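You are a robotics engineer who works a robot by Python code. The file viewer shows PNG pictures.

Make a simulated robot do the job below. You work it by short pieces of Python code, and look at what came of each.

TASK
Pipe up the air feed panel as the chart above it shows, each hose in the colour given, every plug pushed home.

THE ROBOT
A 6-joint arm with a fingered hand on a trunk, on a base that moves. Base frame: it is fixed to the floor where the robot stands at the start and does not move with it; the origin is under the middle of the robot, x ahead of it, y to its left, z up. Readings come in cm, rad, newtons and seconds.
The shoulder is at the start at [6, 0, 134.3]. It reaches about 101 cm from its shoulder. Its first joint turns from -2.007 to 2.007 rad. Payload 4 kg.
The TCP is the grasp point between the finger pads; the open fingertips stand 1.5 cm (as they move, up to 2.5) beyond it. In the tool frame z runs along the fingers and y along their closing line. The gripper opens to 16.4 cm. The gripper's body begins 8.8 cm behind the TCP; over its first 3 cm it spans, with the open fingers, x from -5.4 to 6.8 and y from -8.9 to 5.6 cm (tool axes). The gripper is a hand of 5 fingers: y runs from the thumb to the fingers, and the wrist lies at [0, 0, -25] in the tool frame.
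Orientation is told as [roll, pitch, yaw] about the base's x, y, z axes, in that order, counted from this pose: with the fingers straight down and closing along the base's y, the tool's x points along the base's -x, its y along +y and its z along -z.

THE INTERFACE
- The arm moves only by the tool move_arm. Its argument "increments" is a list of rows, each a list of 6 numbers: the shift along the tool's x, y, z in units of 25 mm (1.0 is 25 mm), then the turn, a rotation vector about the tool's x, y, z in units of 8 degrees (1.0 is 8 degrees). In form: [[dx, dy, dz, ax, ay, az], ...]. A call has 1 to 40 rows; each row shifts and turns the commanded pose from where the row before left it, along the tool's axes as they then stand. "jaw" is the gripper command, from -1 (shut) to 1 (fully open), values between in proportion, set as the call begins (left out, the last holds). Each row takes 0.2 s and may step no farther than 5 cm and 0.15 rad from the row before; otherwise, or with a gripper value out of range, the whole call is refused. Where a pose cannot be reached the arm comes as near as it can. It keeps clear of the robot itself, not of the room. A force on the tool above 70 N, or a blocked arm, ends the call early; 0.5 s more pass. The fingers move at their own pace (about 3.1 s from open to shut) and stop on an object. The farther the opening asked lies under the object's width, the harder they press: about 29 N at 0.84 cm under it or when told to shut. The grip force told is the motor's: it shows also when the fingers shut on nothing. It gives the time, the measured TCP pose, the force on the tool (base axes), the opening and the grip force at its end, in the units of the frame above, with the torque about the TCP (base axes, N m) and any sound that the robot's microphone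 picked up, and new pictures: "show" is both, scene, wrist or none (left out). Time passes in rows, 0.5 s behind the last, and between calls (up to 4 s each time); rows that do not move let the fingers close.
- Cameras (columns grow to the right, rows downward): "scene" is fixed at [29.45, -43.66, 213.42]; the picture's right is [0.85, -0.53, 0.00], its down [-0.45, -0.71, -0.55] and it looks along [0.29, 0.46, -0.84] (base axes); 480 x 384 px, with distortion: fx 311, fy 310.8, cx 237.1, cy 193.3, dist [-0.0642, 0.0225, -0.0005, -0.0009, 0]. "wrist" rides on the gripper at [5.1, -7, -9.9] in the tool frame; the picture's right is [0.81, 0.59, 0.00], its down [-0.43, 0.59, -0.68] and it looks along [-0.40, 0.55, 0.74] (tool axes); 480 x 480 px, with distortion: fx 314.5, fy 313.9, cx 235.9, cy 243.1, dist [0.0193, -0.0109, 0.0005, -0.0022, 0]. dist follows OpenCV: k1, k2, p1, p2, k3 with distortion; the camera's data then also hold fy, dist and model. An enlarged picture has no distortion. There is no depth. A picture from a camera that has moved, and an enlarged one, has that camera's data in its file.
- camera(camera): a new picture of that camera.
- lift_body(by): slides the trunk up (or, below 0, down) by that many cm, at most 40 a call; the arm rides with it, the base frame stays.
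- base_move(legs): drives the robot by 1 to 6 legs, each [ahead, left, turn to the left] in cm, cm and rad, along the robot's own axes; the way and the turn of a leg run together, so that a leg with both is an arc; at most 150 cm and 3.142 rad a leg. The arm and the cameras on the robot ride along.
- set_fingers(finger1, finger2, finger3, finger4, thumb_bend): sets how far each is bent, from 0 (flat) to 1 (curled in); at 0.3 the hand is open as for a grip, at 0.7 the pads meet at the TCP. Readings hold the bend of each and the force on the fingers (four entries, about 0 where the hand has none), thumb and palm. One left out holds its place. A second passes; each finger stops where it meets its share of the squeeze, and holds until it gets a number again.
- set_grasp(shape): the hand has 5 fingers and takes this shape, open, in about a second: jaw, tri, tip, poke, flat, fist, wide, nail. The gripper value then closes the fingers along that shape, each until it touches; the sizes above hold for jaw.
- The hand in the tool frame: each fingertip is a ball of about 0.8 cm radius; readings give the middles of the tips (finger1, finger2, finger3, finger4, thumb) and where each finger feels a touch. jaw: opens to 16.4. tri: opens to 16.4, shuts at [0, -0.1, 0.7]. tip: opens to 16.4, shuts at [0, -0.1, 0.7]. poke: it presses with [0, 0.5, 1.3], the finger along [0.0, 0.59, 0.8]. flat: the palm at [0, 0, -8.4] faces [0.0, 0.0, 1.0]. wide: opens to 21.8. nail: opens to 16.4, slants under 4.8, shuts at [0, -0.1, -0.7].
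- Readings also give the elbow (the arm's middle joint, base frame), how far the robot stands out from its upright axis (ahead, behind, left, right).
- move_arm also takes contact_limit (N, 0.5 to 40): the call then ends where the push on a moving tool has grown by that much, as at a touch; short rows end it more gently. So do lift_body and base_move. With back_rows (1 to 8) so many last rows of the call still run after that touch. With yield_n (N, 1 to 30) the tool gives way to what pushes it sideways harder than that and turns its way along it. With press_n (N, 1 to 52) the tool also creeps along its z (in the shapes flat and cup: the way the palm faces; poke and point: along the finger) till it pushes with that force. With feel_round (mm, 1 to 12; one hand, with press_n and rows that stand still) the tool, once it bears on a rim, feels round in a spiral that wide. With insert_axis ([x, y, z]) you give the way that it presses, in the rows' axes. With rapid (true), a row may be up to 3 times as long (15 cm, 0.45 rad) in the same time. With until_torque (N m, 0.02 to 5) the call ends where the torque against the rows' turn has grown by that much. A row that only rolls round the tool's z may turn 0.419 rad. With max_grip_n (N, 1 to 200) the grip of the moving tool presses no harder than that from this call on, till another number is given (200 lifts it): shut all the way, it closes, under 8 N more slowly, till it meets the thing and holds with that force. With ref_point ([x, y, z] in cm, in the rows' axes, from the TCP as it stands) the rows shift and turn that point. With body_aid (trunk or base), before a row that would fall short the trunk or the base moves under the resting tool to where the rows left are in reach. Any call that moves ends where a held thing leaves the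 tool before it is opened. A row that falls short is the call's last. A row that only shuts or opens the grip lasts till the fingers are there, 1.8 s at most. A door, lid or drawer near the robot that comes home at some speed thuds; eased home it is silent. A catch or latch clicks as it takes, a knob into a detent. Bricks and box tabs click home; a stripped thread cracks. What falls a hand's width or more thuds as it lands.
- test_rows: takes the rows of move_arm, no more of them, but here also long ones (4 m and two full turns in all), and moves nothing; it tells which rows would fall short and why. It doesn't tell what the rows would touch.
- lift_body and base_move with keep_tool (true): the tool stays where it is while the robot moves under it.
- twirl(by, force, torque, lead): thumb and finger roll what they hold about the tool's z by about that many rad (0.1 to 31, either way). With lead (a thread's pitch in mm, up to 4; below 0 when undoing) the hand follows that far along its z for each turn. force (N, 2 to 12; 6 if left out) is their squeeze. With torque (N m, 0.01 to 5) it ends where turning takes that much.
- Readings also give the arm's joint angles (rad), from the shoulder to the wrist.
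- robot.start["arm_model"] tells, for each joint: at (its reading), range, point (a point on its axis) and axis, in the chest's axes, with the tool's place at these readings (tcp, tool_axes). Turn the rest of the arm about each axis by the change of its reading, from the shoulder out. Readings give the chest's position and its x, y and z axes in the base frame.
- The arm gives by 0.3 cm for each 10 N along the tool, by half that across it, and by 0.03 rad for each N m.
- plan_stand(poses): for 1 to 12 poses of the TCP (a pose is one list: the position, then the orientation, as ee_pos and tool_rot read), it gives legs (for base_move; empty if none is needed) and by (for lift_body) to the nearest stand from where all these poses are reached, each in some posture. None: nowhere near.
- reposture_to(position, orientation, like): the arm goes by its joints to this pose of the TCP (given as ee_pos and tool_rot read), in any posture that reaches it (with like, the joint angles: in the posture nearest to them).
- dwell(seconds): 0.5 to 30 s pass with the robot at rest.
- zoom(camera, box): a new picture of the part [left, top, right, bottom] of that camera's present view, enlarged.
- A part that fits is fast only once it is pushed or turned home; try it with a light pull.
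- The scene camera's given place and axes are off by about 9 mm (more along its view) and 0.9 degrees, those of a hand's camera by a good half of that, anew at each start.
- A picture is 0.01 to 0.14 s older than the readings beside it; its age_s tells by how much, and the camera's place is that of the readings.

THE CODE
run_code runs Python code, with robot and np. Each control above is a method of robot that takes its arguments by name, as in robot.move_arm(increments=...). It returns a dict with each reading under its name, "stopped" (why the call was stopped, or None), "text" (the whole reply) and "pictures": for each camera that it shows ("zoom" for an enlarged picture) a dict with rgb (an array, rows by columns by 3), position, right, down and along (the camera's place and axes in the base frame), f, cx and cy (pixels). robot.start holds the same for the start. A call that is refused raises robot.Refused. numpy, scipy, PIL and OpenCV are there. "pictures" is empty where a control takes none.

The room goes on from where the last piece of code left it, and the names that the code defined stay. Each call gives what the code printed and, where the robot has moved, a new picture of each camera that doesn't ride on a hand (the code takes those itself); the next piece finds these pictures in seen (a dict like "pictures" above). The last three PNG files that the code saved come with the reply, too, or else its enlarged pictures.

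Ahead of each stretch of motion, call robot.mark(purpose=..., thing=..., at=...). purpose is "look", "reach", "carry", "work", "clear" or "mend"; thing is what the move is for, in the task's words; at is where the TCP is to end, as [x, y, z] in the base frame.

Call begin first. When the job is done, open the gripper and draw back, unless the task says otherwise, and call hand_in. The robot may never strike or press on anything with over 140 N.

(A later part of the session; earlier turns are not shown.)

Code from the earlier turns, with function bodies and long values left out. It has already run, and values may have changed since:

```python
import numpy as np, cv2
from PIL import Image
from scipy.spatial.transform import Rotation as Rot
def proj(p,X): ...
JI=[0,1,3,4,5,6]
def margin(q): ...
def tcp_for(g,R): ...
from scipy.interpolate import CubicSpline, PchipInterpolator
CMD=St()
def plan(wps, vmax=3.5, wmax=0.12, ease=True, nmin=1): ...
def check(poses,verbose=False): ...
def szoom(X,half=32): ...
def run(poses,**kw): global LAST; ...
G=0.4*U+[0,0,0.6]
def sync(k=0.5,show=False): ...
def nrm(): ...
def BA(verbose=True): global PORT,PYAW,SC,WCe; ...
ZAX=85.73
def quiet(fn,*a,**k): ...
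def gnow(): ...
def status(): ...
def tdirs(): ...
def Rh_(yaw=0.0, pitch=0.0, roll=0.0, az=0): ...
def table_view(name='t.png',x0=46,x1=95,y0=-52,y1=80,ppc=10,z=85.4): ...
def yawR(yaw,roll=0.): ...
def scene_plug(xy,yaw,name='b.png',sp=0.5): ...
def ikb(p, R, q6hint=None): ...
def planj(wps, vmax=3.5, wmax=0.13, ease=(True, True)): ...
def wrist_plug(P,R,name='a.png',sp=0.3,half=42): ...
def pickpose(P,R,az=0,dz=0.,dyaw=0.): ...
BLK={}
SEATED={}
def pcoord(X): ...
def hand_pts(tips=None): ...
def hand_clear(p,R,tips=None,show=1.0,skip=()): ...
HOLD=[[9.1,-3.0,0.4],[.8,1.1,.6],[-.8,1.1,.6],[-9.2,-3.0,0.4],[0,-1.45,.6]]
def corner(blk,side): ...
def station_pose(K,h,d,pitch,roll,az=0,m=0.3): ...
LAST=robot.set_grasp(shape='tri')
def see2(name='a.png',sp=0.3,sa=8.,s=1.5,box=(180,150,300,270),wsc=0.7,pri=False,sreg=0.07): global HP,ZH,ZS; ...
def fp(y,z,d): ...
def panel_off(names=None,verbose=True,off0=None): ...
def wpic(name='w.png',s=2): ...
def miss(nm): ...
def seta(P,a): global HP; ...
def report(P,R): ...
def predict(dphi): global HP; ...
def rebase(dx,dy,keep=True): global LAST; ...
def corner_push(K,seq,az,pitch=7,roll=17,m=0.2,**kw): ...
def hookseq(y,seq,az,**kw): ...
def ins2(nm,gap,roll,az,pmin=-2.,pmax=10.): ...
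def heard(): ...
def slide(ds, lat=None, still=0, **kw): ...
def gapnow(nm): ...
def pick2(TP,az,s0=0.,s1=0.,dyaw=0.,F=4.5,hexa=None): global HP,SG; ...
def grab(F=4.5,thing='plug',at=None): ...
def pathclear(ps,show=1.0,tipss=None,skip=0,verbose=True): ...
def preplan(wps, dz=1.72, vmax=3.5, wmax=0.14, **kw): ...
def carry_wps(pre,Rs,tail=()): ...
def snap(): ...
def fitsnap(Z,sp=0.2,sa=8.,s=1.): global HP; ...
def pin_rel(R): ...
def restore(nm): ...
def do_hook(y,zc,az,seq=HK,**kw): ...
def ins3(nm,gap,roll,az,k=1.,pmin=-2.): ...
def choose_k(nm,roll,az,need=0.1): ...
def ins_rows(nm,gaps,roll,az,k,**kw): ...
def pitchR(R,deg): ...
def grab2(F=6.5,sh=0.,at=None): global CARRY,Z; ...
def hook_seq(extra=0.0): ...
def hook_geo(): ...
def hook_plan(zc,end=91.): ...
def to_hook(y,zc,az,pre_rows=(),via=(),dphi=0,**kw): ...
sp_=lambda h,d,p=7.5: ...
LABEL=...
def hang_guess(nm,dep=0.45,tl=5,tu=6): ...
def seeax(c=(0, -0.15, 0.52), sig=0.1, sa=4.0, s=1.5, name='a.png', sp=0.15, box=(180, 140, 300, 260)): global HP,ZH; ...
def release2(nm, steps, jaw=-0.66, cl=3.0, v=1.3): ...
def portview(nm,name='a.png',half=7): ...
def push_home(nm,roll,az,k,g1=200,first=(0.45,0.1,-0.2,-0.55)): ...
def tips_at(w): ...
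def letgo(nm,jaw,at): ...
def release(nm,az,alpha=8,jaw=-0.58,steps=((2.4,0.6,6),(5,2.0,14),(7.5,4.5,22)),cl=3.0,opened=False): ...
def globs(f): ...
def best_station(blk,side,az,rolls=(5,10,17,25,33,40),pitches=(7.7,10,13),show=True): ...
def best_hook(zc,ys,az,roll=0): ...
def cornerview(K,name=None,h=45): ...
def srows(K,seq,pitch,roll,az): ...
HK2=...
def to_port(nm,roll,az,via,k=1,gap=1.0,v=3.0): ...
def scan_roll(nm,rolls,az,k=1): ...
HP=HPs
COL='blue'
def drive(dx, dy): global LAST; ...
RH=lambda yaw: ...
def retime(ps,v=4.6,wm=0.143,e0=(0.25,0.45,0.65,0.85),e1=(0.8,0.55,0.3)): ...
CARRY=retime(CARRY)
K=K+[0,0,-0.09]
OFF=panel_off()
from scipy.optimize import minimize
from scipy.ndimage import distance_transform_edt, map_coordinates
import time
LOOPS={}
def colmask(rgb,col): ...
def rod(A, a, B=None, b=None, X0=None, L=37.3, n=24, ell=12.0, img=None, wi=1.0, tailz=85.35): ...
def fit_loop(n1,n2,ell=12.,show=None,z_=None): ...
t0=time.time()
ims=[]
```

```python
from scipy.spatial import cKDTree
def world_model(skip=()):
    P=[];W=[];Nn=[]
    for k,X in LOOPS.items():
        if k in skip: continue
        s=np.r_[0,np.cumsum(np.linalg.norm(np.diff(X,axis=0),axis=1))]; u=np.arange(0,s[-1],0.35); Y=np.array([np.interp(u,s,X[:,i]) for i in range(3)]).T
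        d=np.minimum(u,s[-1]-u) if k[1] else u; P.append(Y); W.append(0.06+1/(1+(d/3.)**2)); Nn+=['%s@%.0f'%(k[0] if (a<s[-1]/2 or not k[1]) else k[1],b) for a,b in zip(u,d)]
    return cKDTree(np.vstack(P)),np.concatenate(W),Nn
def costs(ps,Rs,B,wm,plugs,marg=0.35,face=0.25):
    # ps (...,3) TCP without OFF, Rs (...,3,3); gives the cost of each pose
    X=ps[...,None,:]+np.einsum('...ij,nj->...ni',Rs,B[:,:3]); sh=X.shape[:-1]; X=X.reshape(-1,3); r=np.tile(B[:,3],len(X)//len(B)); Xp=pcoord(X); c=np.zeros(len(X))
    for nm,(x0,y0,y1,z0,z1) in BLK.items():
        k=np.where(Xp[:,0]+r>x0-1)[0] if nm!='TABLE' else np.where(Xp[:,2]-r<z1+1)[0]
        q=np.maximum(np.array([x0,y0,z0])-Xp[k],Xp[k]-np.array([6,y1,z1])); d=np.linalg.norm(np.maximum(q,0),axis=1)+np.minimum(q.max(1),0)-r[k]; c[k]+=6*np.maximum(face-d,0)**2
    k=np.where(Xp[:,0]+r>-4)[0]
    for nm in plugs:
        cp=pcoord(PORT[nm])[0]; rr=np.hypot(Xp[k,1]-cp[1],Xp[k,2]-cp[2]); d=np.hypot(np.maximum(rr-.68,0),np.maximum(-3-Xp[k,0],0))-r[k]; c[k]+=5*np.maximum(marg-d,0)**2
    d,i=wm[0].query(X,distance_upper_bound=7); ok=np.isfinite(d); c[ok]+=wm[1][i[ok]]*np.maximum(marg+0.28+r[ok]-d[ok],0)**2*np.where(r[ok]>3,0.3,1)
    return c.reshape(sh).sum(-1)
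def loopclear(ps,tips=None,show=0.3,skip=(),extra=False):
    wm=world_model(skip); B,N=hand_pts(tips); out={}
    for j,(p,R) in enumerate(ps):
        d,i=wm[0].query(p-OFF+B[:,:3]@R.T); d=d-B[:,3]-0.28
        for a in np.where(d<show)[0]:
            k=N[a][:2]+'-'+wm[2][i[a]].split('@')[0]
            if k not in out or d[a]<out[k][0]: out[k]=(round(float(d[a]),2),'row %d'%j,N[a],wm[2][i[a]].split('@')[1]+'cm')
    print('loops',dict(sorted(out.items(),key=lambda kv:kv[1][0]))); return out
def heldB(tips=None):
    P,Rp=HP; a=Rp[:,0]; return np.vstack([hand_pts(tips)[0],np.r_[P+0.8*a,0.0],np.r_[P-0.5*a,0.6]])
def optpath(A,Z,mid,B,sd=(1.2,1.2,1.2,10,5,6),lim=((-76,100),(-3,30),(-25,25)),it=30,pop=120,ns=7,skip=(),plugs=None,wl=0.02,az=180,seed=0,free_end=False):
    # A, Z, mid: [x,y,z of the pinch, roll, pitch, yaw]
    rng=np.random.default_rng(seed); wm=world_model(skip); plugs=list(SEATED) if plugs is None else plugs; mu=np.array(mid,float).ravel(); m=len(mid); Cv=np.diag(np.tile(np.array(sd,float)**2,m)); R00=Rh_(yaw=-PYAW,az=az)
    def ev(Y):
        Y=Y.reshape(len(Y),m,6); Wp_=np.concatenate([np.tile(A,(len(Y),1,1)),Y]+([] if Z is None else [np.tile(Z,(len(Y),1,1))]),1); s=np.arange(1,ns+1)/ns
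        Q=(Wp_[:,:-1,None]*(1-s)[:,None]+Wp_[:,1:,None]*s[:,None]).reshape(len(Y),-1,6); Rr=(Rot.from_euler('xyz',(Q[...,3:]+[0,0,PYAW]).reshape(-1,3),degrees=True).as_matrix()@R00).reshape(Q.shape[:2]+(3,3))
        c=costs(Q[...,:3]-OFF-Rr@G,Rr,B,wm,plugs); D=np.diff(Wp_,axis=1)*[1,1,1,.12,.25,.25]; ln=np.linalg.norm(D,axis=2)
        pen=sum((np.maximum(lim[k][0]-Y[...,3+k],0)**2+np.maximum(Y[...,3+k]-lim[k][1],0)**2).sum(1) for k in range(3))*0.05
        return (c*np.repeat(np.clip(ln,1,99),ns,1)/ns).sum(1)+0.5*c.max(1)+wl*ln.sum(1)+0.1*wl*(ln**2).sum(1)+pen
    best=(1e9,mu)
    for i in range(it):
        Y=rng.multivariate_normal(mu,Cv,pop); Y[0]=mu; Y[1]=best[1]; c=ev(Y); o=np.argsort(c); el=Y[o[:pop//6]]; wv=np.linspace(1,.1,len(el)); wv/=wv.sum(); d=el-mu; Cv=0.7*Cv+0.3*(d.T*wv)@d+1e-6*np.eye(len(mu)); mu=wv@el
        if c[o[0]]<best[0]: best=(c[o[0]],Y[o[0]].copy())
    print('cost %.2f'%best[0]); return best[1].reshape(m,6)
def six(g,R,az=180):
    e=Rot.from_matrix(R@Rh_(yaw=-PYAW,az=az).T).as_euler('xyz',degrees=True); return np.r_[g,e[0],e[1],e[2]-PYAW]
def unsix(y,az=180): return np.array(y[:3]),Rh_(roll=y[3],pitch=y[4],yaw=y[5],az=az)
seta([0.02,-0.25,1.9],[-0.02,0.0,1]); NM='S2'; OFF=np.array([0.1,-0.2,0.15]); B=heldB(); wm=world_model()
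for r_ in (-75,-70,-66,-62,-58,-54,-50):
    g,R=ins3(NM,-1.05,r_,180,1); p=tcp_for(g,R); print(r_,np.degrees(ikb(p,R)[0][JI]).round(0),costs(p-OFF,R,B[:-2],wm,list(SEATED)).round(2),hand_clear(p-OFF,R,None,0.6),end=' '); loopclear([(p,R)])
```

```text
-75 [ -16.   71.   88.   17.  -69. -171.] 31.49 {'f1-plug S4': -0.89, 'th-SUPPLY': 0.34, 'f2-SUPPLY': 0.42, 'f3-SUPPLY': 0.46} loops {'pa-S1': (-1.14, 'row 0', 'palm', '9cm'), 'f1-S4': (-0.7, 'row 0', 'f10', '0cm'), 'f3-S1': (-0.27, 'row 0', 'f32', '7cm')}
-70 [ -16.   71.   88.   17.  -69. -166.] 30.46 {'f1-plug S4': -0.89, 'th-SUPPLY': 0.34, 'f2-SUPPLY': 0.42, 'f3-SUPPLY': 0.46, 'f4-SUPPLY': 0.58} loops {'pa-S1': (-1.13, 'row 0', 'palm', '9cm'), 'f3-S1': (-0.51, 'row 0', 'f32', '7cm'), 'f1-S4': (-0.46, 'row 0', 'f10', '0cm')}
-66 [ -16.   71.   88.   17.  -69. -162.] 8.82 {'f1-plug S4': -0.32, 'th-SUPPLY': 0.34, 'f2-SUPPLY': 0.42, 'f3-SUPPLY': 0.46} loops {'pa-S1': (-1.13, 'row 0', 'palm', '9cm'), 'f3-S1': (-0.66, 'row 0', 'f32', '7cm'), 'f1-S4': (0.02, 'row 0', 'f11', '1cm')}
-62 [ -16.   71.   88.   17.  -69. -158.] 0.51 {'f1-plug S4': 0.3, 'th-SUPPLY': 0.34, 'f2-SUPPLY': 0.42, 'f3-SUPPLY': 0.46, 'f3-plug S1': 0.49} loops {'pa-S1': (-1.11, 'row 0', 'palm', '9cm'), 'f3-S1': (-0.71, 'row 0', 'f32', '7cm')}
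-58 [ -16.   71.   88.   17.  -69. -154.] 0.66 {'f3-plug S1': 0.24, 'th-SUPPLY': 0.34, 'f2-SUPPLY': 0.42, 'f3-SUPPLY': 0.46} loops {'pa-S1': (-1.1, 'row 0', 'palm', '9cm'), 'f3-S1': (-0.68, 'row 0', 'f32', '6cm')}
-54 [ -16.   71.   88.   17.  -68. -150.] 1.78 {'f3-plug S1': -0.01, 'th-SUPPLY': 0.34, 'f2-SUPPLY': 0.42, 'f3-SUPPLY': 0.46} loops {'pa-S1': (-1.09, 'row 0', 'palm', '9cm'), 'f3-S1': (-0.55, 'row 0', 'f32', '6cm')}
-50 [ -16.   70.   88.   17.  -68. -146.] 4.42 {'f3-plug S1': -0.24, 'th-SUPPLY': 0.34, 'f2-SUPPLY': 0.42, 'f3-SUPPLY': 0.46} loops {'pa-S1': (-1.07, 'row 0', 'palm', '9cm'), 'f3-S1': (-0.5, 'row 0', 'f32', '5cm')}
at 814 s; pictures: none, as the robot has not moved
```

```python
ROLL=-61; t0=time.time()
Zs=six(*ins3(NM,1.0,ROLL,180,1)); A=six(fp(37.4,111.3,-3.6),CMD.R)
res=[]
for k,mid in enumerate(([Zs+[-6,0,8,15,10,0],Zs+[-6,0,2,0,5,0],Zs+[-3,0,0,0,0,0]],[Zs+[-2,-1,9,-5,10,0],Zs+[-5,-1,3,-10,10,0],Zs+[-4,-1,0,0,5,8]],[Zs+[-3,2,9,35,5,0],Zs+[-3,1,3,30,5,0],Zs+[-2,0,0,10,0,0]])):
    M=optpath(A,Zs,mid,B,seed=k); res.append(M); print((M-Zs).round(1))
    ps=plan([unsix(A)]+[unsix(y) for y in M]+[unsix(Zs)],2.0,0.1,True); check(ps); pathclear(ps,0.5,(None,),skip=2); loopclear(ps)
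print(time.time()-t0)
```

```text
cost 2.71
[[-3.9  4.3  8.6 26.4  0.8  1.6]
 [-7.1  2.8  1.4 -8.9  4.   0.5]
 [-5.2  3.  -2.2 -8.   3.7 -0.9]]
rows 21 margin 7 deg, max dq 0.09, min|q5| 58, end q [ -16.   69.   92.   18.  -71. -157.]
clear {'f2-TABLE': (0.27, 17)}
loops {'f3-S1': (-0.71, 'row 15', 'f30', '7cm'), 'pa-S1': (-0.63, 'row 18', 'palm', '12cm'), 'th-S1': (0.03, 'row 16', 'th0', '6cm'), 'f2-S1': (0.08, 'row 15', 'f20', '7cm'), 'f1-S4': (0.14, 'row 20', 'f11', '4cm')}
cost 2.72
[[-3.4  4.2 10.8 21.1  4.   0.5]
 [-7.1  2.7  1.7 -7.1  3.5 -2.3]
 [-5.3  3.  -2.3 -8.5  3.3 -2.6]]
rows 21 margin 6 deg, max dq 0.09, min|q5| 58, end q [ -16.   69.   92.   18.  -71. -157.]
clear {'f2-TABLE': (0.2, 16)}
loops {'pa-S1': (-0.67, 'row 18', 'palm', '12cm'), 'f3-S1': (-0.58, 'row 15', 'f30', '7cm'), 'th-S1': (0.04, 'row 16', 'th0', '6cm'), 'f1-S4': (0.14, 'row 20', 'f11', '4cm'), 'f2-S1': (0.25, 'row 15', 'f20', '7cm')}
cost 2.91
[[ -4.    2.1  13.4  53.1   7.4   2.6]
 [ -7.4  -2.2   9.4  46.3  16.5   2.4]
 [ -2.3   1.6  -2.9 -12.   10.8  -5.1]]
rows 23 margin 1 deg, max dq 0.11, min|q5| 52, end q [ -16.   69.   92.   18.  -71. -157.]
clear {'f2-TABLE': (0.28, 19)}
loops {'f3-S1': (-1.04, 'row 15', 'f31', '6cm'), 'pa-S1': (-0.84, 'row 19', 'palm', '12cm'), 'f1-S4': (0.14, 'row 22', 'f11', '4cm')}
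25.58512806892395
at 814 s; pictures: none, as the robot has not moved
```

```python
res=[]
for k,mid in enumerate(([Zs+[-1.5,-1,10,35,0,0],Zs+[-1,-2.2,3,40,0,0],Zs+[-0.5,-2.6,0,25,0,0],Zs+[-0.3,-1.6,-0.8,8,0,0]],)):
  for wl in (0.01,):
    M=optpath(A,Zs,mid,B,seed=k,sd=(.4,.4,.5,4,2,3),wl=wl); res.append(M); print((M-Zs).round(1))
    ps=plan([unsix(A)]+[unsix(y) for y in M]+[unsix(Zs)],2.0,0.1,True); check(ps); pathclear(ps,0.5,(None,),skip=2); loopclear(ps)
    for j in range(10,len(ps)): print(j,(six(ps[j][0]+ps[j][1]@G,ps[j][1])-Zs).round(1),end=' '); loopclear(ps[j:j+1])
```

```text
cost 1.50
[[ 0.3  0.1  9.7 47.5  4.6  1.6]
 [-0.  -1.7  3.2 39.  -1.6  6.4]
 [ 1.  -2.8 -1.7 11.9 -2.5  6.5]
 [ 0.4 -0.1 -1.6 -5.4 -2.6  1.1]]
rows 21 margin 7 deg, max dq 0.11, min|q5| 58, end q [ -16.   69.   92.   18.  -71. -157.]
clear {'f2-TABLE': (0.26, 15), 'wr-TABLE': (0.27, 15)}
loops {'pa-S1': (-1.22, 'row 18', 'palm', '11cm'), 'f3-S1': (-0.77, 'row 19', 'f32', '9cm'), 'f1-S4': (0.14, 'row 20', 'f11', '4cm')}
10 [-0.  -1.7  2.9 37.8 -1.6  6.4] loops {}
11 [ 0.1 -2.1  1.5 32.3 -1.8  6.4] loops {}
12 [ 0.4 -2.4  0.2 26.8 -2.   6.4] loops {}
13 [ 0.7 -2.6 -0.9 21.2 -2.2  6.4] loops {}
14 [ 0.9 -2.7 -1.6 15.7 -2.4  6.5] loops {}
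15 [ 1.  -2.7 -1.7 10.3 -2.4  6. ] loops {'f1-S4': (0.26, 'row 0', 'f12', '7cm')}
16 [ 0.9 -1.9 -1.7  5.  -2.3  4.4] loops {}
17 [ 0.6 -0.7 -1.7 -0.2 -2.4  2.7] loops {'pa-S1': (-0.49, 'row 0', 'palm', '11cm'), 'f3-S1': (-0.06, 'row 0', 'f32', '9cm')}
18 [ 0.4 -0.1 -1.6 -5.4 -2.6  1.1] loops {'pa-S1': (-1.22, 'row 0', 'palm', '11cm'), 'f3-S1': (0.14, 'row 0', 'f32', '9cm')}
19 [ 0.1 -0.  -0.7 -1.7 -0.8  0.3] loops {'f3-S1': (-0.77, 'row 0', 'f32', '9cm'), 'pa-S1': (-0.67, 'row 0', 'palm', '11cm')}
20 [ 0.  0.  0.  0. -0.  0.] loops {'f3-S1': (-0.54, 'row 0', 'f32', '7cm'), 'pa-S1': (-0.16, 'row 0', 'palm', '10cm'), 'f1-S4': (0.14, 'row 0', 'f11', '4cm')}
at 814 s; pictures: none, as the robot has not moved
```

```python
def carry_to(nm,ys,v=2.2,w=0.1):
    ps=plan([unsix(y) for y in ys],v,w,True); m=check(ps); c=pathclear(ps,0.6,(None,),skip=2); loopclear(ps)
    return ps,(m>0.02 and c>0.05)
M=Zs+np.array([[-0.8,0.5,9.7,45,4,1.5],[-0.3,-1.7,3.2,39,0,6],[0.1,-2.7,-1.0,14,-1,6.5],[0,-0.6,-1.1,-1,-1,2]])
ps,ok=carry_to(NM,[A]+list(M)+[Zs])
if ok:
    robot.mark(purpose='carry',thing='blue hose plug to '+LABEL[NM],at=list(map(float,ps[-1][0])))
    quiet(run,ps); status(); tdirs(); sync(0.5); OFF=panel_off(); im=see2(sp=.15,sa=5); miss(NM); wpic()
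```

```text
rows 19 margin 8 deg, max dq 0.11, min|q5| 58, end q [ -16.   69.   92.   18.  -71. -157.]
clear {}
loops {'f3-S1': (-1.17, 'row 17', 'f32', '9cm'), 'f1-S4': (-0.3, 'row 14', 'f12', '7cm'), 'pa-S1': (-0.29, 'row 17', 'palm', '11cm')}
t 818.6 tcp [86.47 30.73 93.5 ] F [-0.2 -0.6 -0.9] ff [0.1, 9.9, 9.7, 0.0, 14.5] w 0.83  
    f2 [0.83 0.93 0.62]>[-0.36 -0.4  -0.01] | f3 [-0.61  0.83  0.55]>[ 0.28 -0.38  0.1 ] | th [-0.03 -1.21  0.64]>[ 0.04  0.58 -0.06]
START_IN [ 0.02 -0.16  0.1 ] 83% | START_OUT [ 0.01 -0.16  0.11] 92% | S2 [ 0.11 -0.1   0.14] 62% | S3 [ 0.06 -0.12  0.17] 100% => off [ 0.07 -0.11  0.14] sd [0.05 0.04 0.03]
scores [38.1, 38.1] sreg [-0.01 -0.09] P [ 0.05 -0.15  2.08] a [-0.018  0.052  0.998] phi 88.9 e 0.04 hexahead 1.46 | f2(n0.75 d1.37 F9.9) f3(n-0.69 d1.26 F9.7) th(n-0.11 d0.99 F14.5)
pin end: gap 0.84 left -0.03 up -0.05 | tilt left 1.4 up -2.6
at 819 s; pictures: scene, a.png, w.png
```

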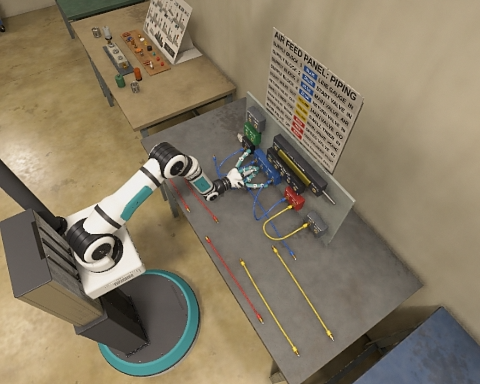

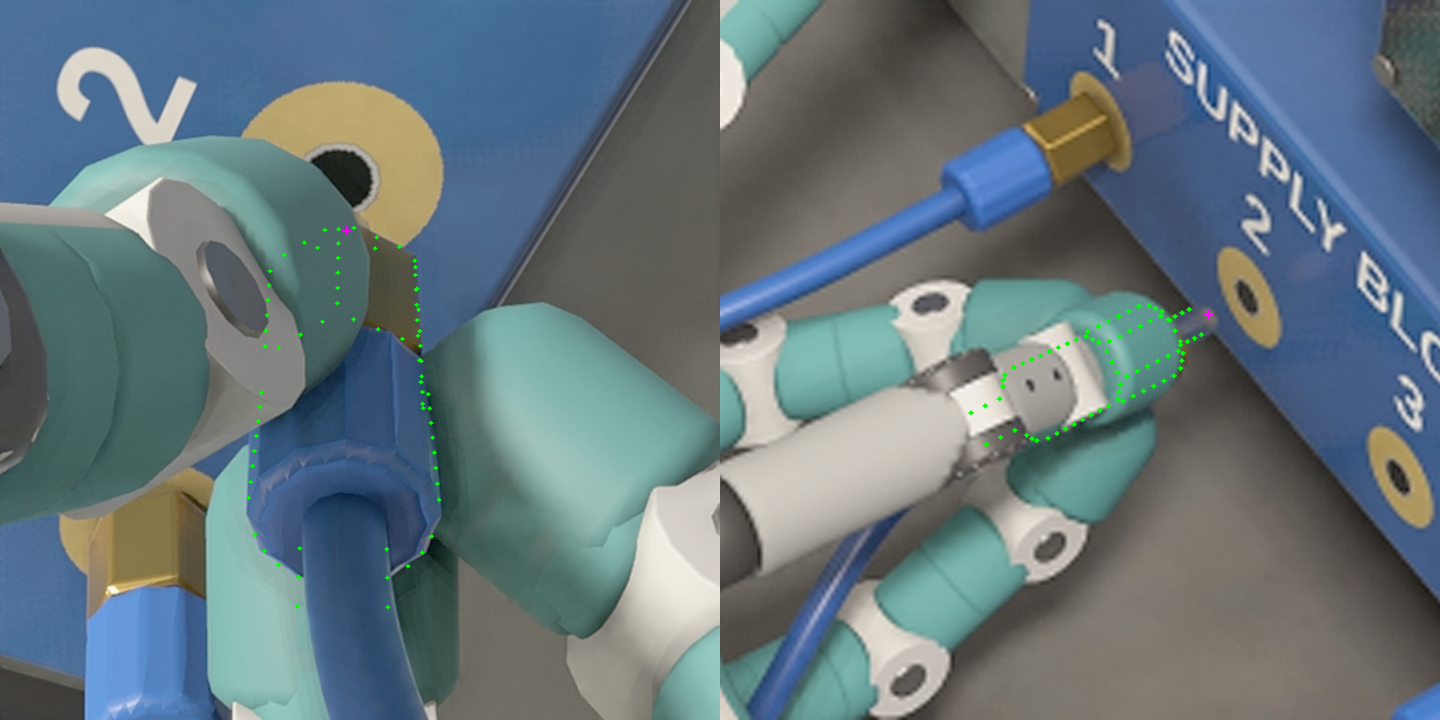

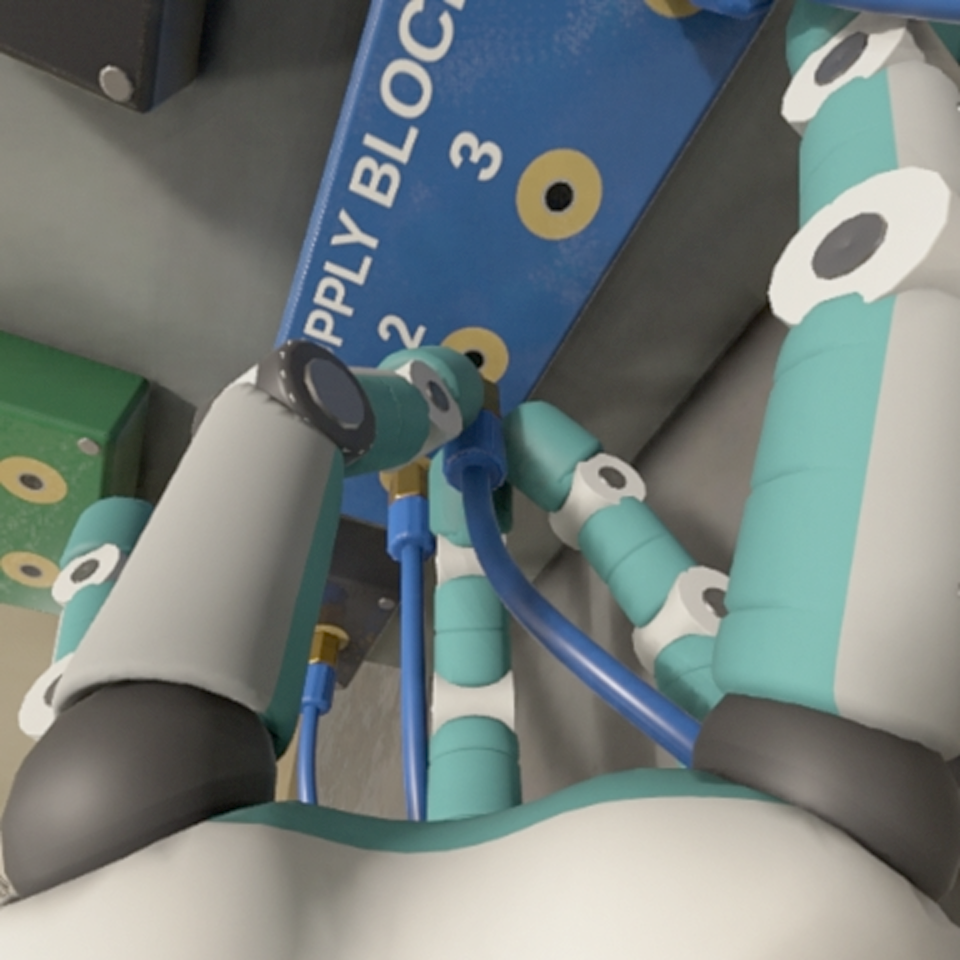

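```python
seta([0.04,-0.17,2.05],[-0.018,0.04,1]); o=scan_roll(NM,(-63,-61,-59),180); ROLL=max(o)[1]; print(ROLL)
if max(o)[0]>0.1:
    ok=push_home(NM,ROLL,180,1); print(ok); portview(NM,half=12)
```

```text
-63 [ -16.   72.   87.   19.  -71. -160.] {'f1-plug S4': 0.17, 'f3-plug S1': 0.57}
-61 [ -16.   72.   87.   19.  -71. -158.] {'f3-plug S1': 0.44, 'f1-plug S4': 0.48}
-59 [ -16.   72.   87.   19.  -71. -156.] {'f3-plug S1': 0.31, 'f1-plug S4': 0.79}
-61
t 819.9 tcp [87.85 30.86 93.5 ] F [-5.6 -0.1 -1.6] ff [0.0, 18.8, 17.0, 0.0, 28.3] w 0.91  
t 821.1 tcp [88.9  30.87 93.5 ] F [-16.9  -1.8   1.9] ff [0.1, 19.8, 18.7, 0.0, 33.3] w 0.93  ['heard: snap']
t 821.8 tcp [87.88 30.86 93.5 ] F [ 2.3 -0.5 -0.8] ff [0.0, 18.3, 17.7, 0.0, 27.5] w 0.94  
gap at the pull -0.58
True
at 822 s; pictures: scene, a.png
```

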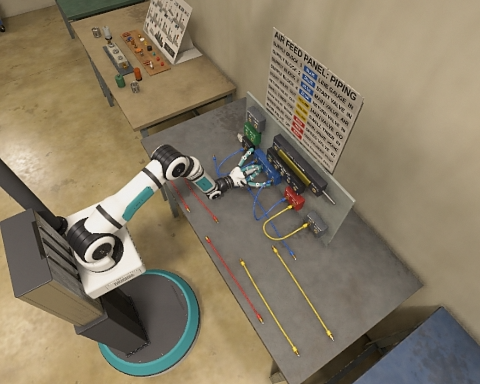

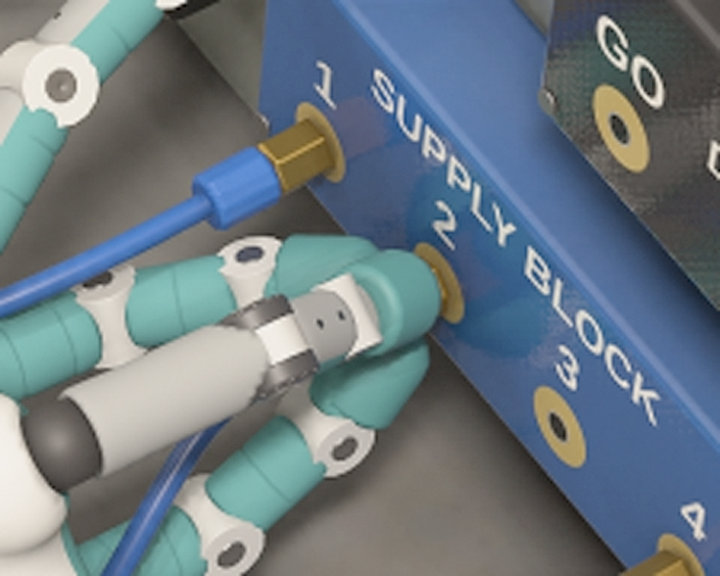

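```python
table_view(x0=50,y0=5,y1=70,ppc=18); wpic()
```

```text
at 822 s; pictures: t.png, w.png
```

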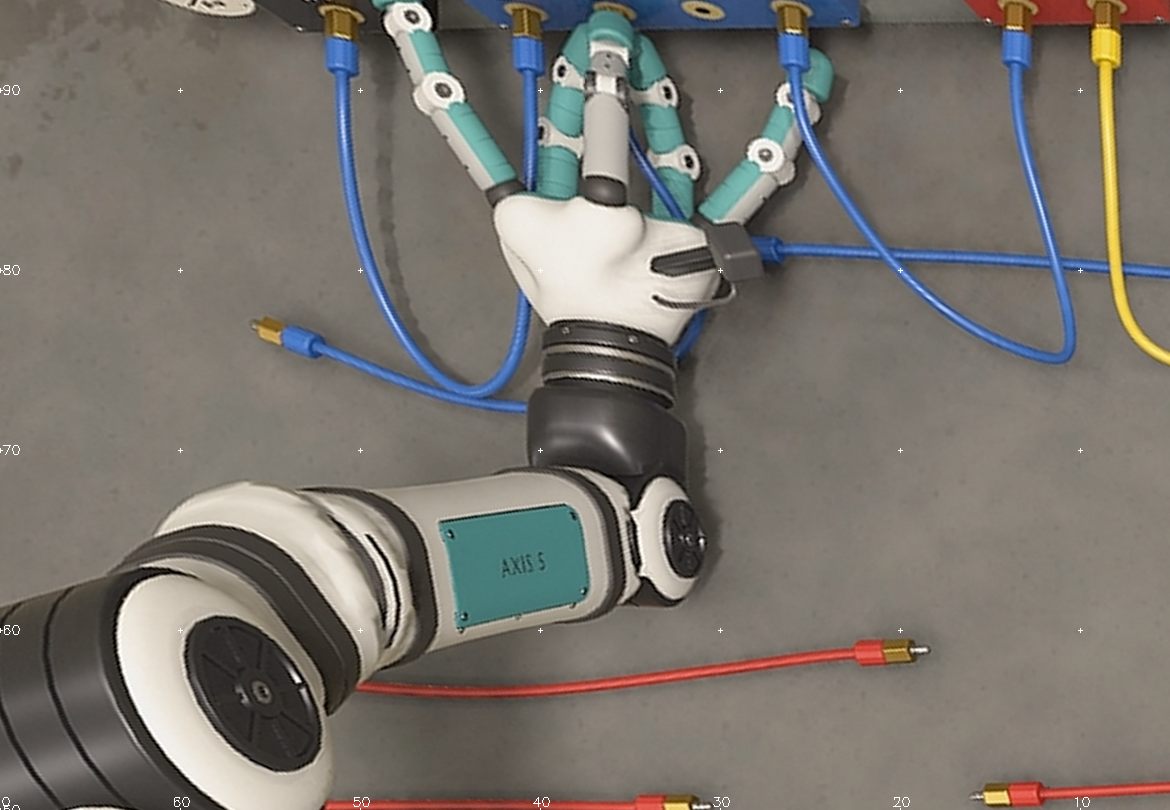

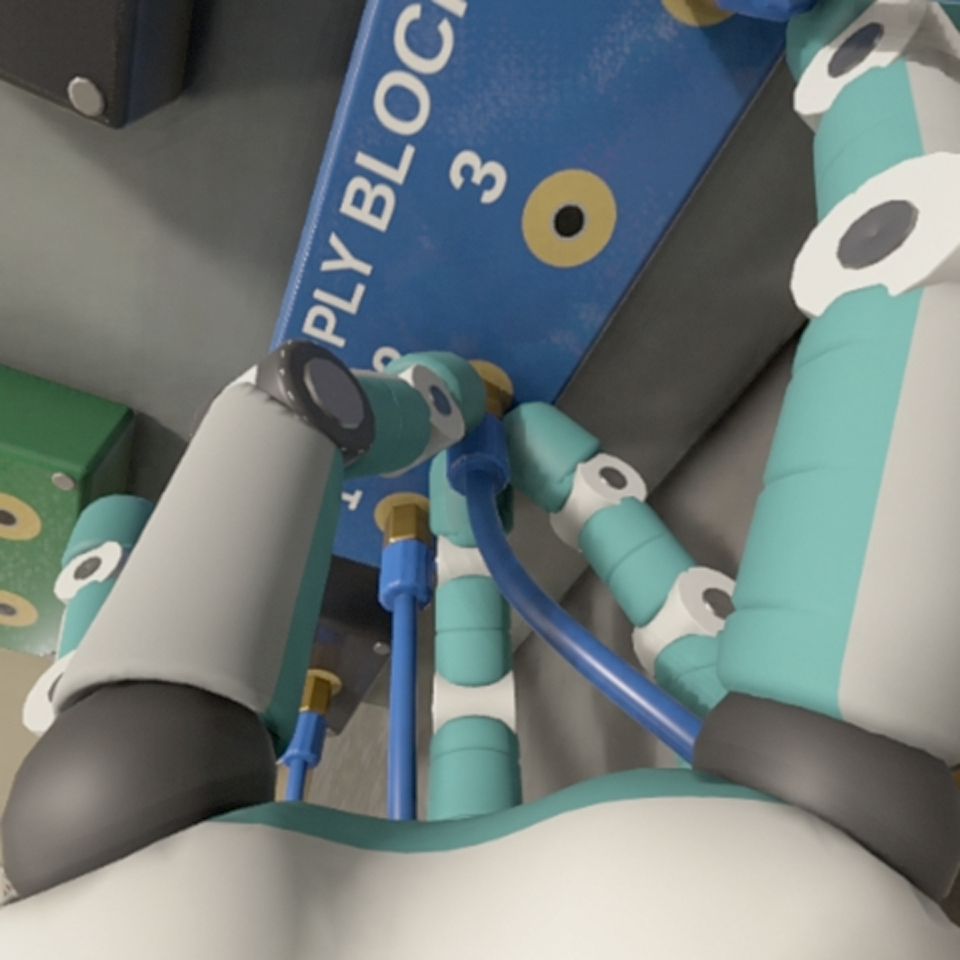

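```python
SEATED['S2']='blue'
def poly(pts,n=24):
    P=np.array(pts,float); s=np.r_[0,np.cumsum(np.linalg.norm(np.diff(P,axis=0),axis=1))]; return PchipInterpolator(s,P)(np.linspace(0,s[-1],n+1))
LOOPS[('S2',None)]=poly([PORT['S2']-3*nrm(),[85,30.6,93.1],[82.5,29.8,91.5],[80,28.5,89],[76,30,86.3],[73,35,85.4],[72.5,42,85.4],[75.5,52,85.6]])
TO=[[11.3,-3.67,-1.12],[1.29,1.67,.69],[-1.31,1.71,.67],[-11.29,-3.71,-1.13],[-.03,-2.09,.78]]
BO=hand_pts(TO)[0]; A=six(gnow()+0.2*nrm(),CMD.R); Zs=A+[-7,1,11,50,25,0]
M=optpath(A,Zs,[A+[-3,0,0,0,0,0],A+[-4,0,1,22,3,0],A+[-4.5,0.3,3,42,10,0]],BO,sd=(.5,.4,.4,4,3,3),wl=0.01); print((M-A).round(1))
ps=plan([unsix(y) for y in M]+[unsix(Zs)],1.5,0.09,True); check(ps); pathclear(ps,0.5,(TO,))
for j in range(len(ps)): print(j,(six(ps[j][0]+ps[j][1]@G,ps[j][1])-A).round(1),end=' '); loopclear(ps[j:j+1],TO,0.1)
```

```text
cost 3.62
[[-5.2 -0.4 -1.6 16.3  0.1 -6.4]
 [-8.1 -0.9  1.6 34.4  3.2 -2.6]
 [-5.6 -0.1  3.8 42.6 10.5  0. ]]
rows 17 margin 2 deg, max dq 0.11, min|q5| 39, end q [ -19.   37.  112.   31.  -39. -118.]
clear {'th-plug S2': (-0.02, 1), 'f1-TABLE': (0.01, 5), 'f2-TABLE': (0.19, 3)}
0 [-0.8 -0.  -0.3  1.5 -0.1 -0.6] loops {'pa-S1': (-1.26, 'row 0', 'palm', '10cm'), 'f3-S1': (-0.28, 'row 0', 'f32', '8cm'), 'f1-S4': (-0.25, 'row 0', 'f11', '5cm')}
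1 [-1.9 -0.1 -0.9  4.9 -0.2 -1.9] loops {'pa-S1': (-1.17, 'row 0', 'palm', '11cm'), 'f3-S1': (-0.09, 'row 0', 'f32', '9cm'), 'f1-S4': (0.04, 'row 0', 'f11', '6cm')}
2 [-3.3 -0.2 -1.4  9.3 -0.2 -3.6] loops {'pa-S1': (-0.77, 'row 0', 'palm', '12cm')}
3 [-4.6 -0.3 -1.6 13.7 -0.  -5.4] loops {'pa-S1': (-0.24, 'row 0', 'palm', '13cm')}
4 [-5.6 -0.4 -1.5 18.3  0.5 -6. ] loops {'f3-S1': (-0.37, 'row 0', 'f31', '5cm')}
5 [-6.6 -0.6 -0.9 23.   1.4 -5.1] loops {'f3-S1': (-0.67, 'row 0', 'f31', '6cm')}
6 [-7.5 -0.8  0.1 27.7  2.2 -4.1] loops {}
7 [-8.  -0.9  1.2 32.4  2.9 -3.1] loops {}
8 [-7.7 -0.8  2.  36.3  5.  -2.1] loops {}
9 [-6.3 -0.4  2.9 39.7  8.  -1. ] loops {}
10 [-5.6 -0.1  3.9 42.8 10.9  0. ] loops {}
11 [-5.6  0.2  5.1 44.2 13.6 -0.1] loops {}
12 [-5.7  0.4  6.3 45.5 16.4 -0.2] loops {}
13 [-5.9  0.6  7.7 47.  19.2 -0.2] loops {}
14 [-6.3  0.8  9.2 48.4 22.  -0.2] loops {}
15 [-6.7  1.  10.4 49.5 24.  -0.1] loops {}
16 [-7.  1. 11. 50. 25.  0.] loops {}
at 822 s; pictures: none, as the robot has not moved
```

```python
def retreat(nm,rel,jaw=-0.66,cl=3.0,v=1.5,dry=False,az=180):
    SEATED[nm]=COL; A=six(gnow()+0.15*nrm(),CMD.R,az); p0=CMD.p.copy(); CMD.p=CMD.p+0.15*nrm()
    try: ps=plan([unsix(A+y,az) for y in np.array(rel,float)],v,0.09,True)
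    finally: CMD.p=p0
    m=check(ps); c=pathclear(ps,0.5,(TO,)); loopclear(ps,TO,0.1)
    if dry or m<0.02 or c<-0.05: print('not run'); return
    robot.mark(purpose='clear',thing=COL+' hose plug',at=list(map(float,ps[-1][0])))
    slide([0.15],still=2,jaw=jaw)
    while LAST['grip_width']<16.4*(1+jaw)/2-0.7: slide([0.],still=0)
    quiet(run,ps,**({'contact_limit':cl} if cl else {})); status()
retreat(NM,[(-3.3,-0.1,-0.5,7,0,-2),(-5.5,-0.5,-0.5,18,2,-4),(-6.8,-0.8,1.2,33,6,-2),(-6.8,-0.3,4.5,43,14,0),(-7,1,11,50,25,0)])
table_view(x0=50,y0=5,y1=70,ppc=18); wpic()
```

```text
rows 17 margin 4 deg, max dq 0.09, min|q5| 39, end q [ -19.   37.  112.   31.  -39. -118.]
clear {'th-plug S2': (0.17, 1), 'f3-plug S1': (0.43, 0)}
loops {'pa-S1': (-1.17, 'row 0', 'palm', '10cm'), 'f3-S1': (-1.04, 'row 4', 'f31', '5cm'), 'f1-S4': (-0.48, 'row 2', 'f10', '7cm'), 'f2-S2': (0.06, 'row 6', 'f20', '5cm')}
t 822.9 tcp [88.03 30.86 93.5 ] F [ 1.  -0.4 -0.2] ff [0.0, 0.0, 0.0, 0.1, 0.0] w 3.08  
t 831.1 tcp [ 81.06  31.96 104.91] F [-0.4 -0.7 -0.3] ff [0.1, 0.1, 0.1, 0.0, 0.0] w 2.84
at 831 s; pictures: scene, t.png, w.png
```

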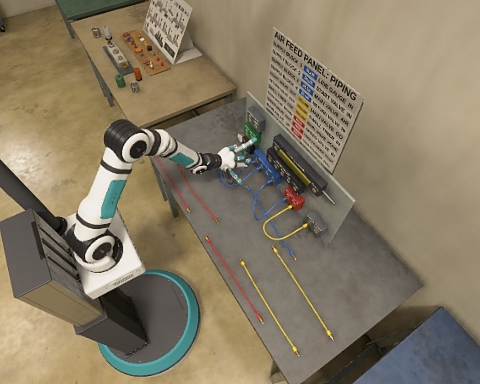

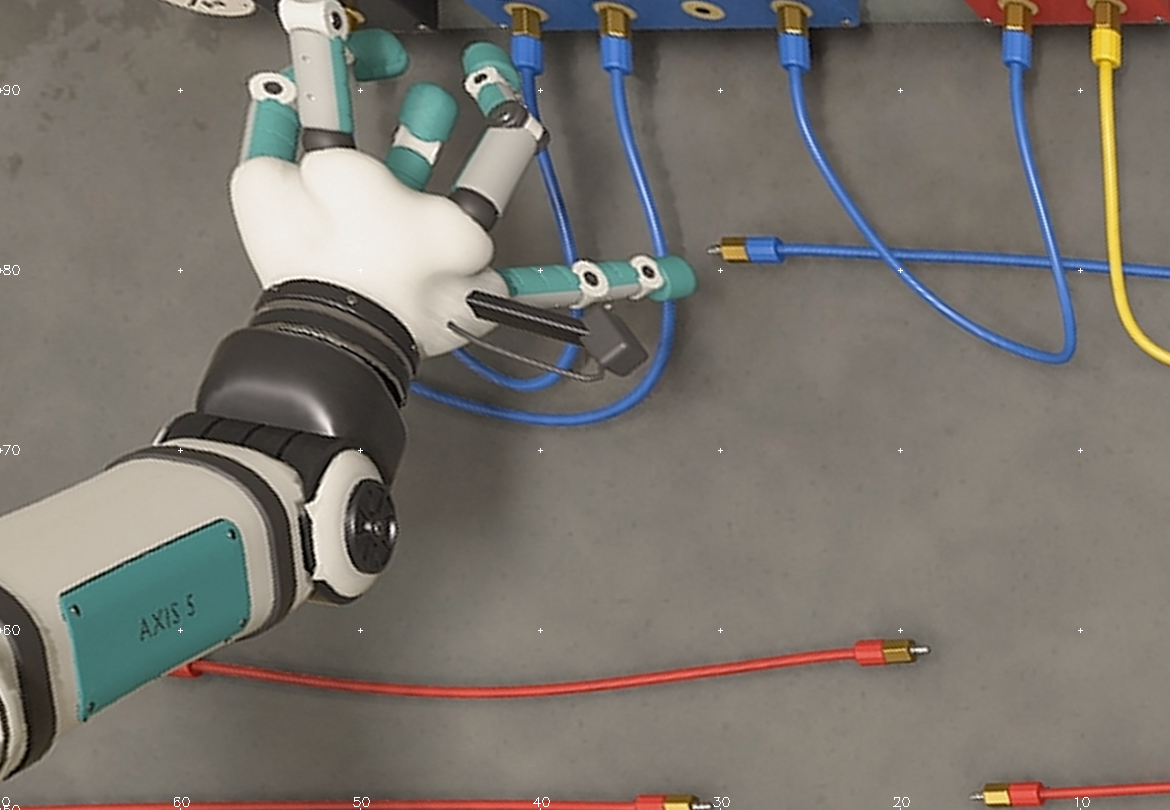

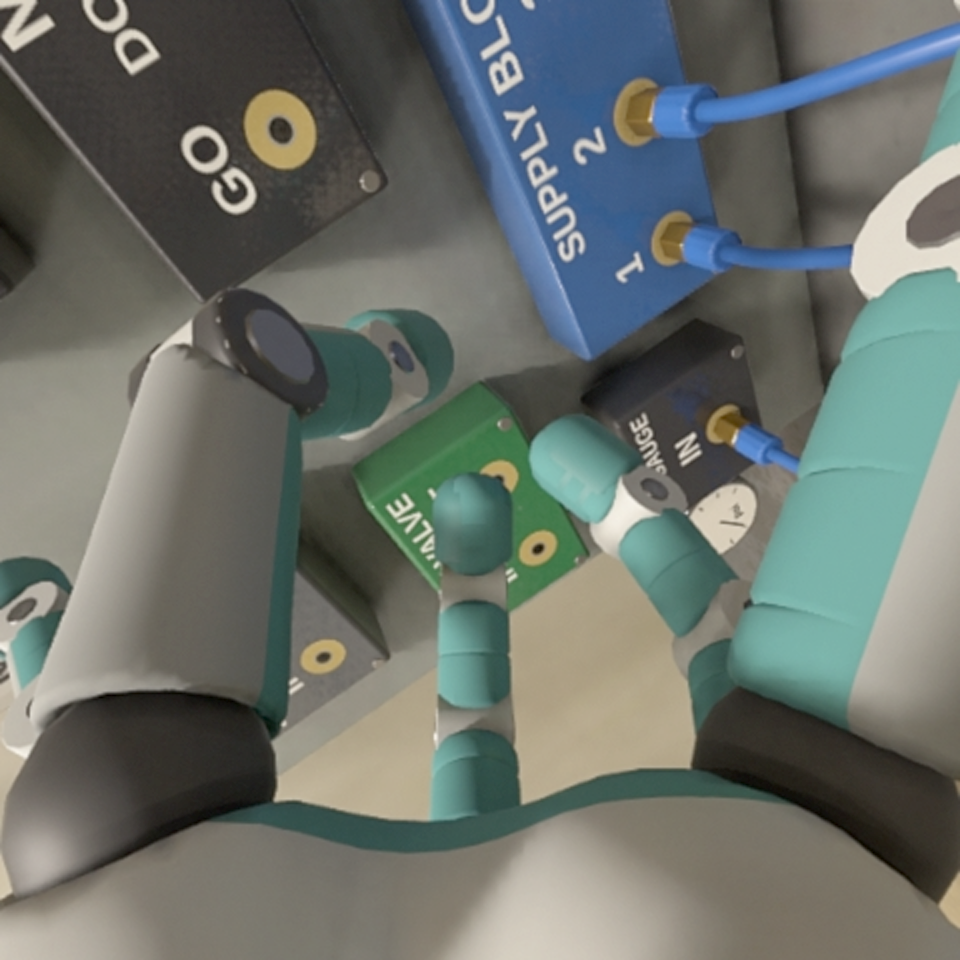

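```python
LOOPS[('S2',None)]=poly([PORT['S2']-3*nrm(),[84.2,30.6,92.9],[81.3,30.2,91],[78,30.4,88.3],[74,33,85.8],[71.8,38.5,85.4],[72.8,45,85.4],[75.3,52,85.6]])
TP=(np.array([76.6,55.0,ZAX]),yawR(68)); g,R=pickpose(*TP,180,4.0)
ps,m,_,_=planj([(np.array([78.5,41,104.]),0.45),(g+[0,-1.5,5.5],0.92),(g,R)],4,0.14); ps=retime(ps,3.5,0.14,(0.4,0.75),(0.75,0.4)); check(ps); pathclear(ps,2,(TO,)); loopclear(ps,TO,1.0)
g0,R0_=pickpose(*TP,180,0); print(np.degrees(margin(ikb(tcp_for(g0,R0_),R0_)[0]))); loopclear([(tcp_for(g0,R0_)+OFF,R0_)],TO,1.0)
```

```text
rows 14 margin 14 end q [ -30.   74.   40.   -0.   67. -128.] table 8.1 3.9 face 2.9 6.9
rows 14 margin 14 deg, max dq 0.20, min|q5| 1, end q [ -30.   74.   40.   -0.   67. -128.]
clear {}
loops {}
16.069440355752004
loops {'f1-GAUGE': (0.17, 'row 0', 'f10', '16cm'), 'f2-S2': (0.77, 'row 0', 'f20', '36cm')}
at 831 s; pictures: none, as the robot has not moved
```

```python
robot.mark(purpose='reach',thing='blue hose plug',at=list(map(float,g0)))
quiet(run,ps); status(); sync(0.6); TP=scene_plug(TP[0][:2],68,sp=0.8); TP=wrist_plug(*TP); wpic()
```

```text
t 834.4 tcp [75.83 53.64 90.5 ] F [-0.2  0.6  0. ] ff [0.0, 0.0, 0.0, 0.0, 0.0] w 2.84  
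scene plug [76.69 54.9  85.75] yaw 68.9 score 51.6
wrist plug [76.73 54.98 85.72] d [ 0.04  0.08 -0.03] yaw 69.5 score 31.7 meas-cmd [-0.06  0.14  0.18]
at 834 s; pictures: scene, b.png, a.png, w.png
```

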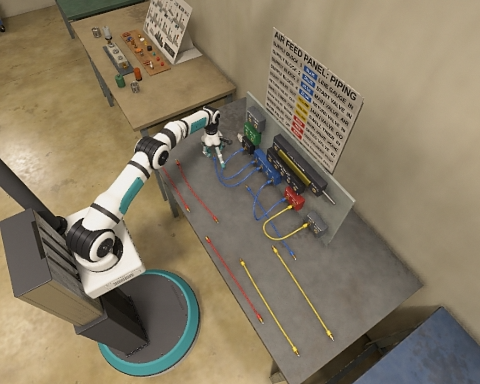

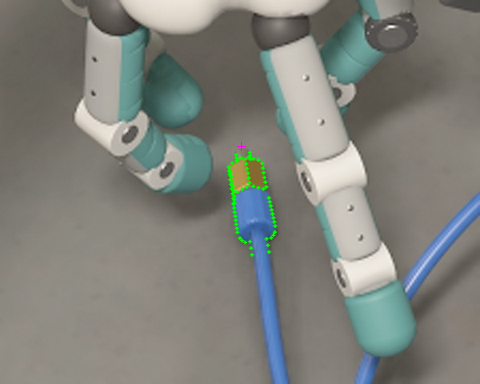

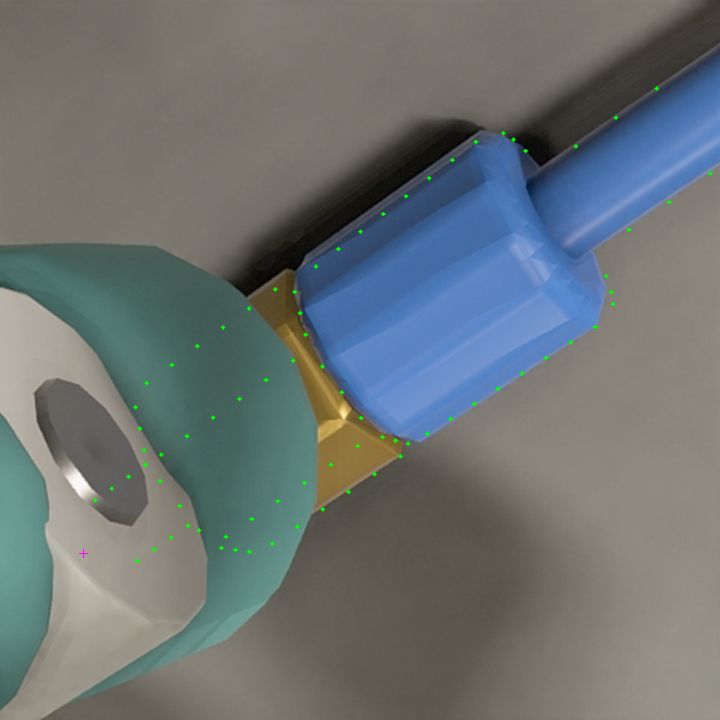

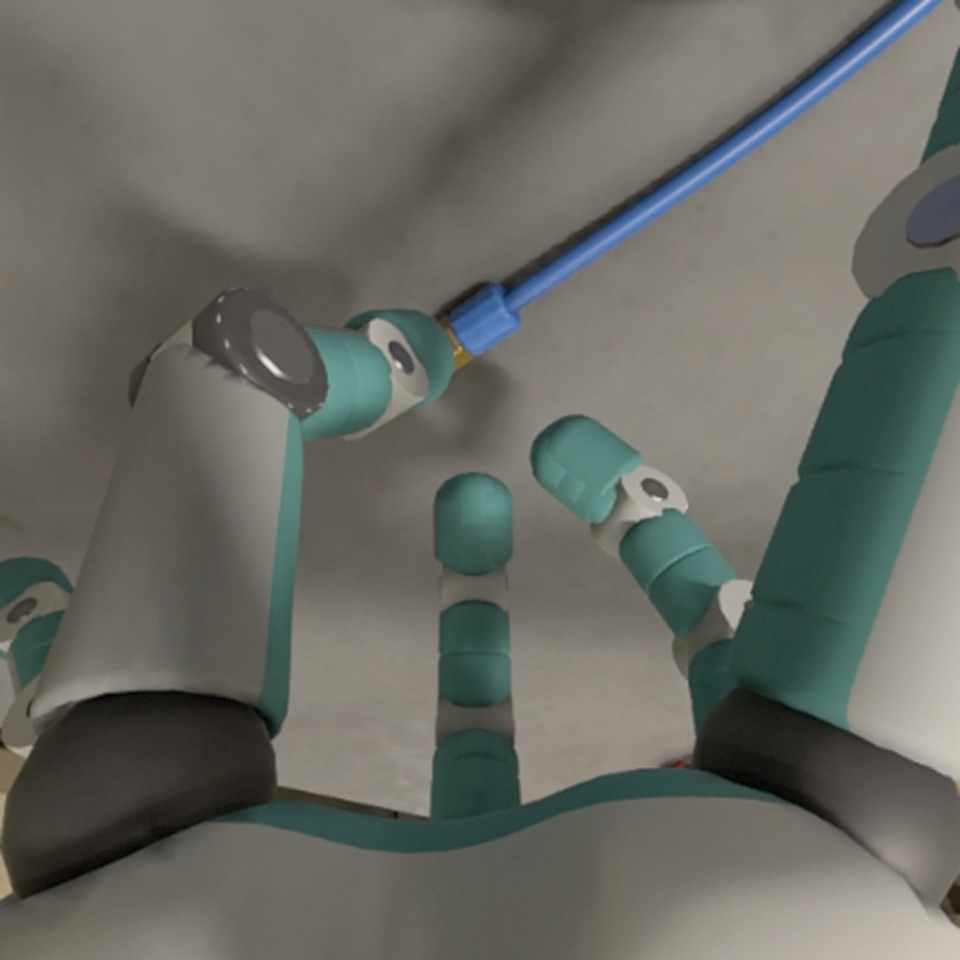

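```python
def pick_carry(TP,blk,side,roll,tail,v=3.2,s0=0.,s1=0.,dyaw=0.,pitch=7):
    global CARRY,K,OFF
    pick2(TP,180,s0,s1,dyaw); K=corner(blk,side)+OFF; pre,Rs=station_pose(K,0.8,-2.6,pitch,roll,180,m=0.2)
    ps,m,c1,c2=planj(carry_wps(pre,Rs,[(np.array(g,float),u) for g,u in tail]),v,0.14); CARRY=retime(ps,v,0.14); m=check(CARRY); c=pathclear(CARRY,1.5,(HOLD,),skip=4); loopclear(CARRY[3:],HOLD)
    return m>0.02 and c>0.3
def at_corner(blk,side):
    global OFF,K
    OFF=panel_off(); K=corner(blk,side)+OFF; im1=cornerview(K); im2=see2(name=None,sp=0.3,sa=12); Image.fromarray(im2).save('a.png'); Image.fromarray(im1).save('b.png')
OFF=np.array([0.1,-0.2,0.0])
if pick_carry(TP,'SPEED','L',12,[((75,49,102),0.7),((78,46.5,112),0.88),((83,45.6,118.5),0.97)]):
    ok=grab2(); print(ok)
    if ok: at_corner('SPEED','L')
```

```text
touch at 85.88 [0.1, 0.1, 0.0, 0.0, 0.5, 0.0] [0.5, -0.1, 0.1]     f2 [1.29 1.74 0.55]>None | f3 [-1.26  1.79  0.56]>None | th [ 0.08 -2.19  0.65]>[ 0.14 -0.14  0.87]
rows 21 margin 17 end q [ -30.   37.   94.   45.  -43. -134.] table 0.9 24.7 face 3.7 0.9
rows 20 margin 17 deg, max dq 0.21, min|q5| 6, end q [ -30.   37.   94.   45.  -43. -134.]
clear {}
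loops {'f1-GAUGE': (0.18, 'row 0', 'f10', '14cm')}
t 836.7 tcp [76.   53.6  86.44] F [-0.3 -0.4  2.5] ff [0.1, 2.6, 3.1, 0.0, 7.2] w 1.36  
    f2 [0.81 1.14 0.61]>[-0.04 -0.62  0.09] | f3 [-0.84  1.05  0.64]>[ 0.13 -0.44  0.17] | th [-0.05 -1.32  0.6 ]>[-0.04  0.35  0.25]
t 841.2 tcp [ 87.09  45.23 120.67] F [ 0.3  0.1 -0.8] ff [0.1, 3.1, 2.8, 0.0, 4.9] w 1.29  
    f2 [0.67 1.1  0.61]>[ 0.03 -0.54  0.1 ] | f3 [-0.84  1.05  0.64]>[ 0.12 -0.46  0.12] | th [ 0.03 -1.44  0.58]>[-0.02  0.65  0.2 ]
True
SPEED_IN [ 0.15 -0.09  0.19] 100% => off [ 0.14 -0.1   0.19] sd [0.14 0.07 0.05]
scores [56.8, 56.7] sreg [-0.05 -0.01] P [-1.7  -0.29  1.03] a [-0.998 -0.053 -0.036] phi -2.0 e 0.48 hexahead 1.66 | f2(n-0.50 d1.36 F3.1) f3(n-0.42 d1.36 F2.8) th(n-0.51 d1.33 F4.9)
at 841 s; pictures: scene, a.png, b.png
```

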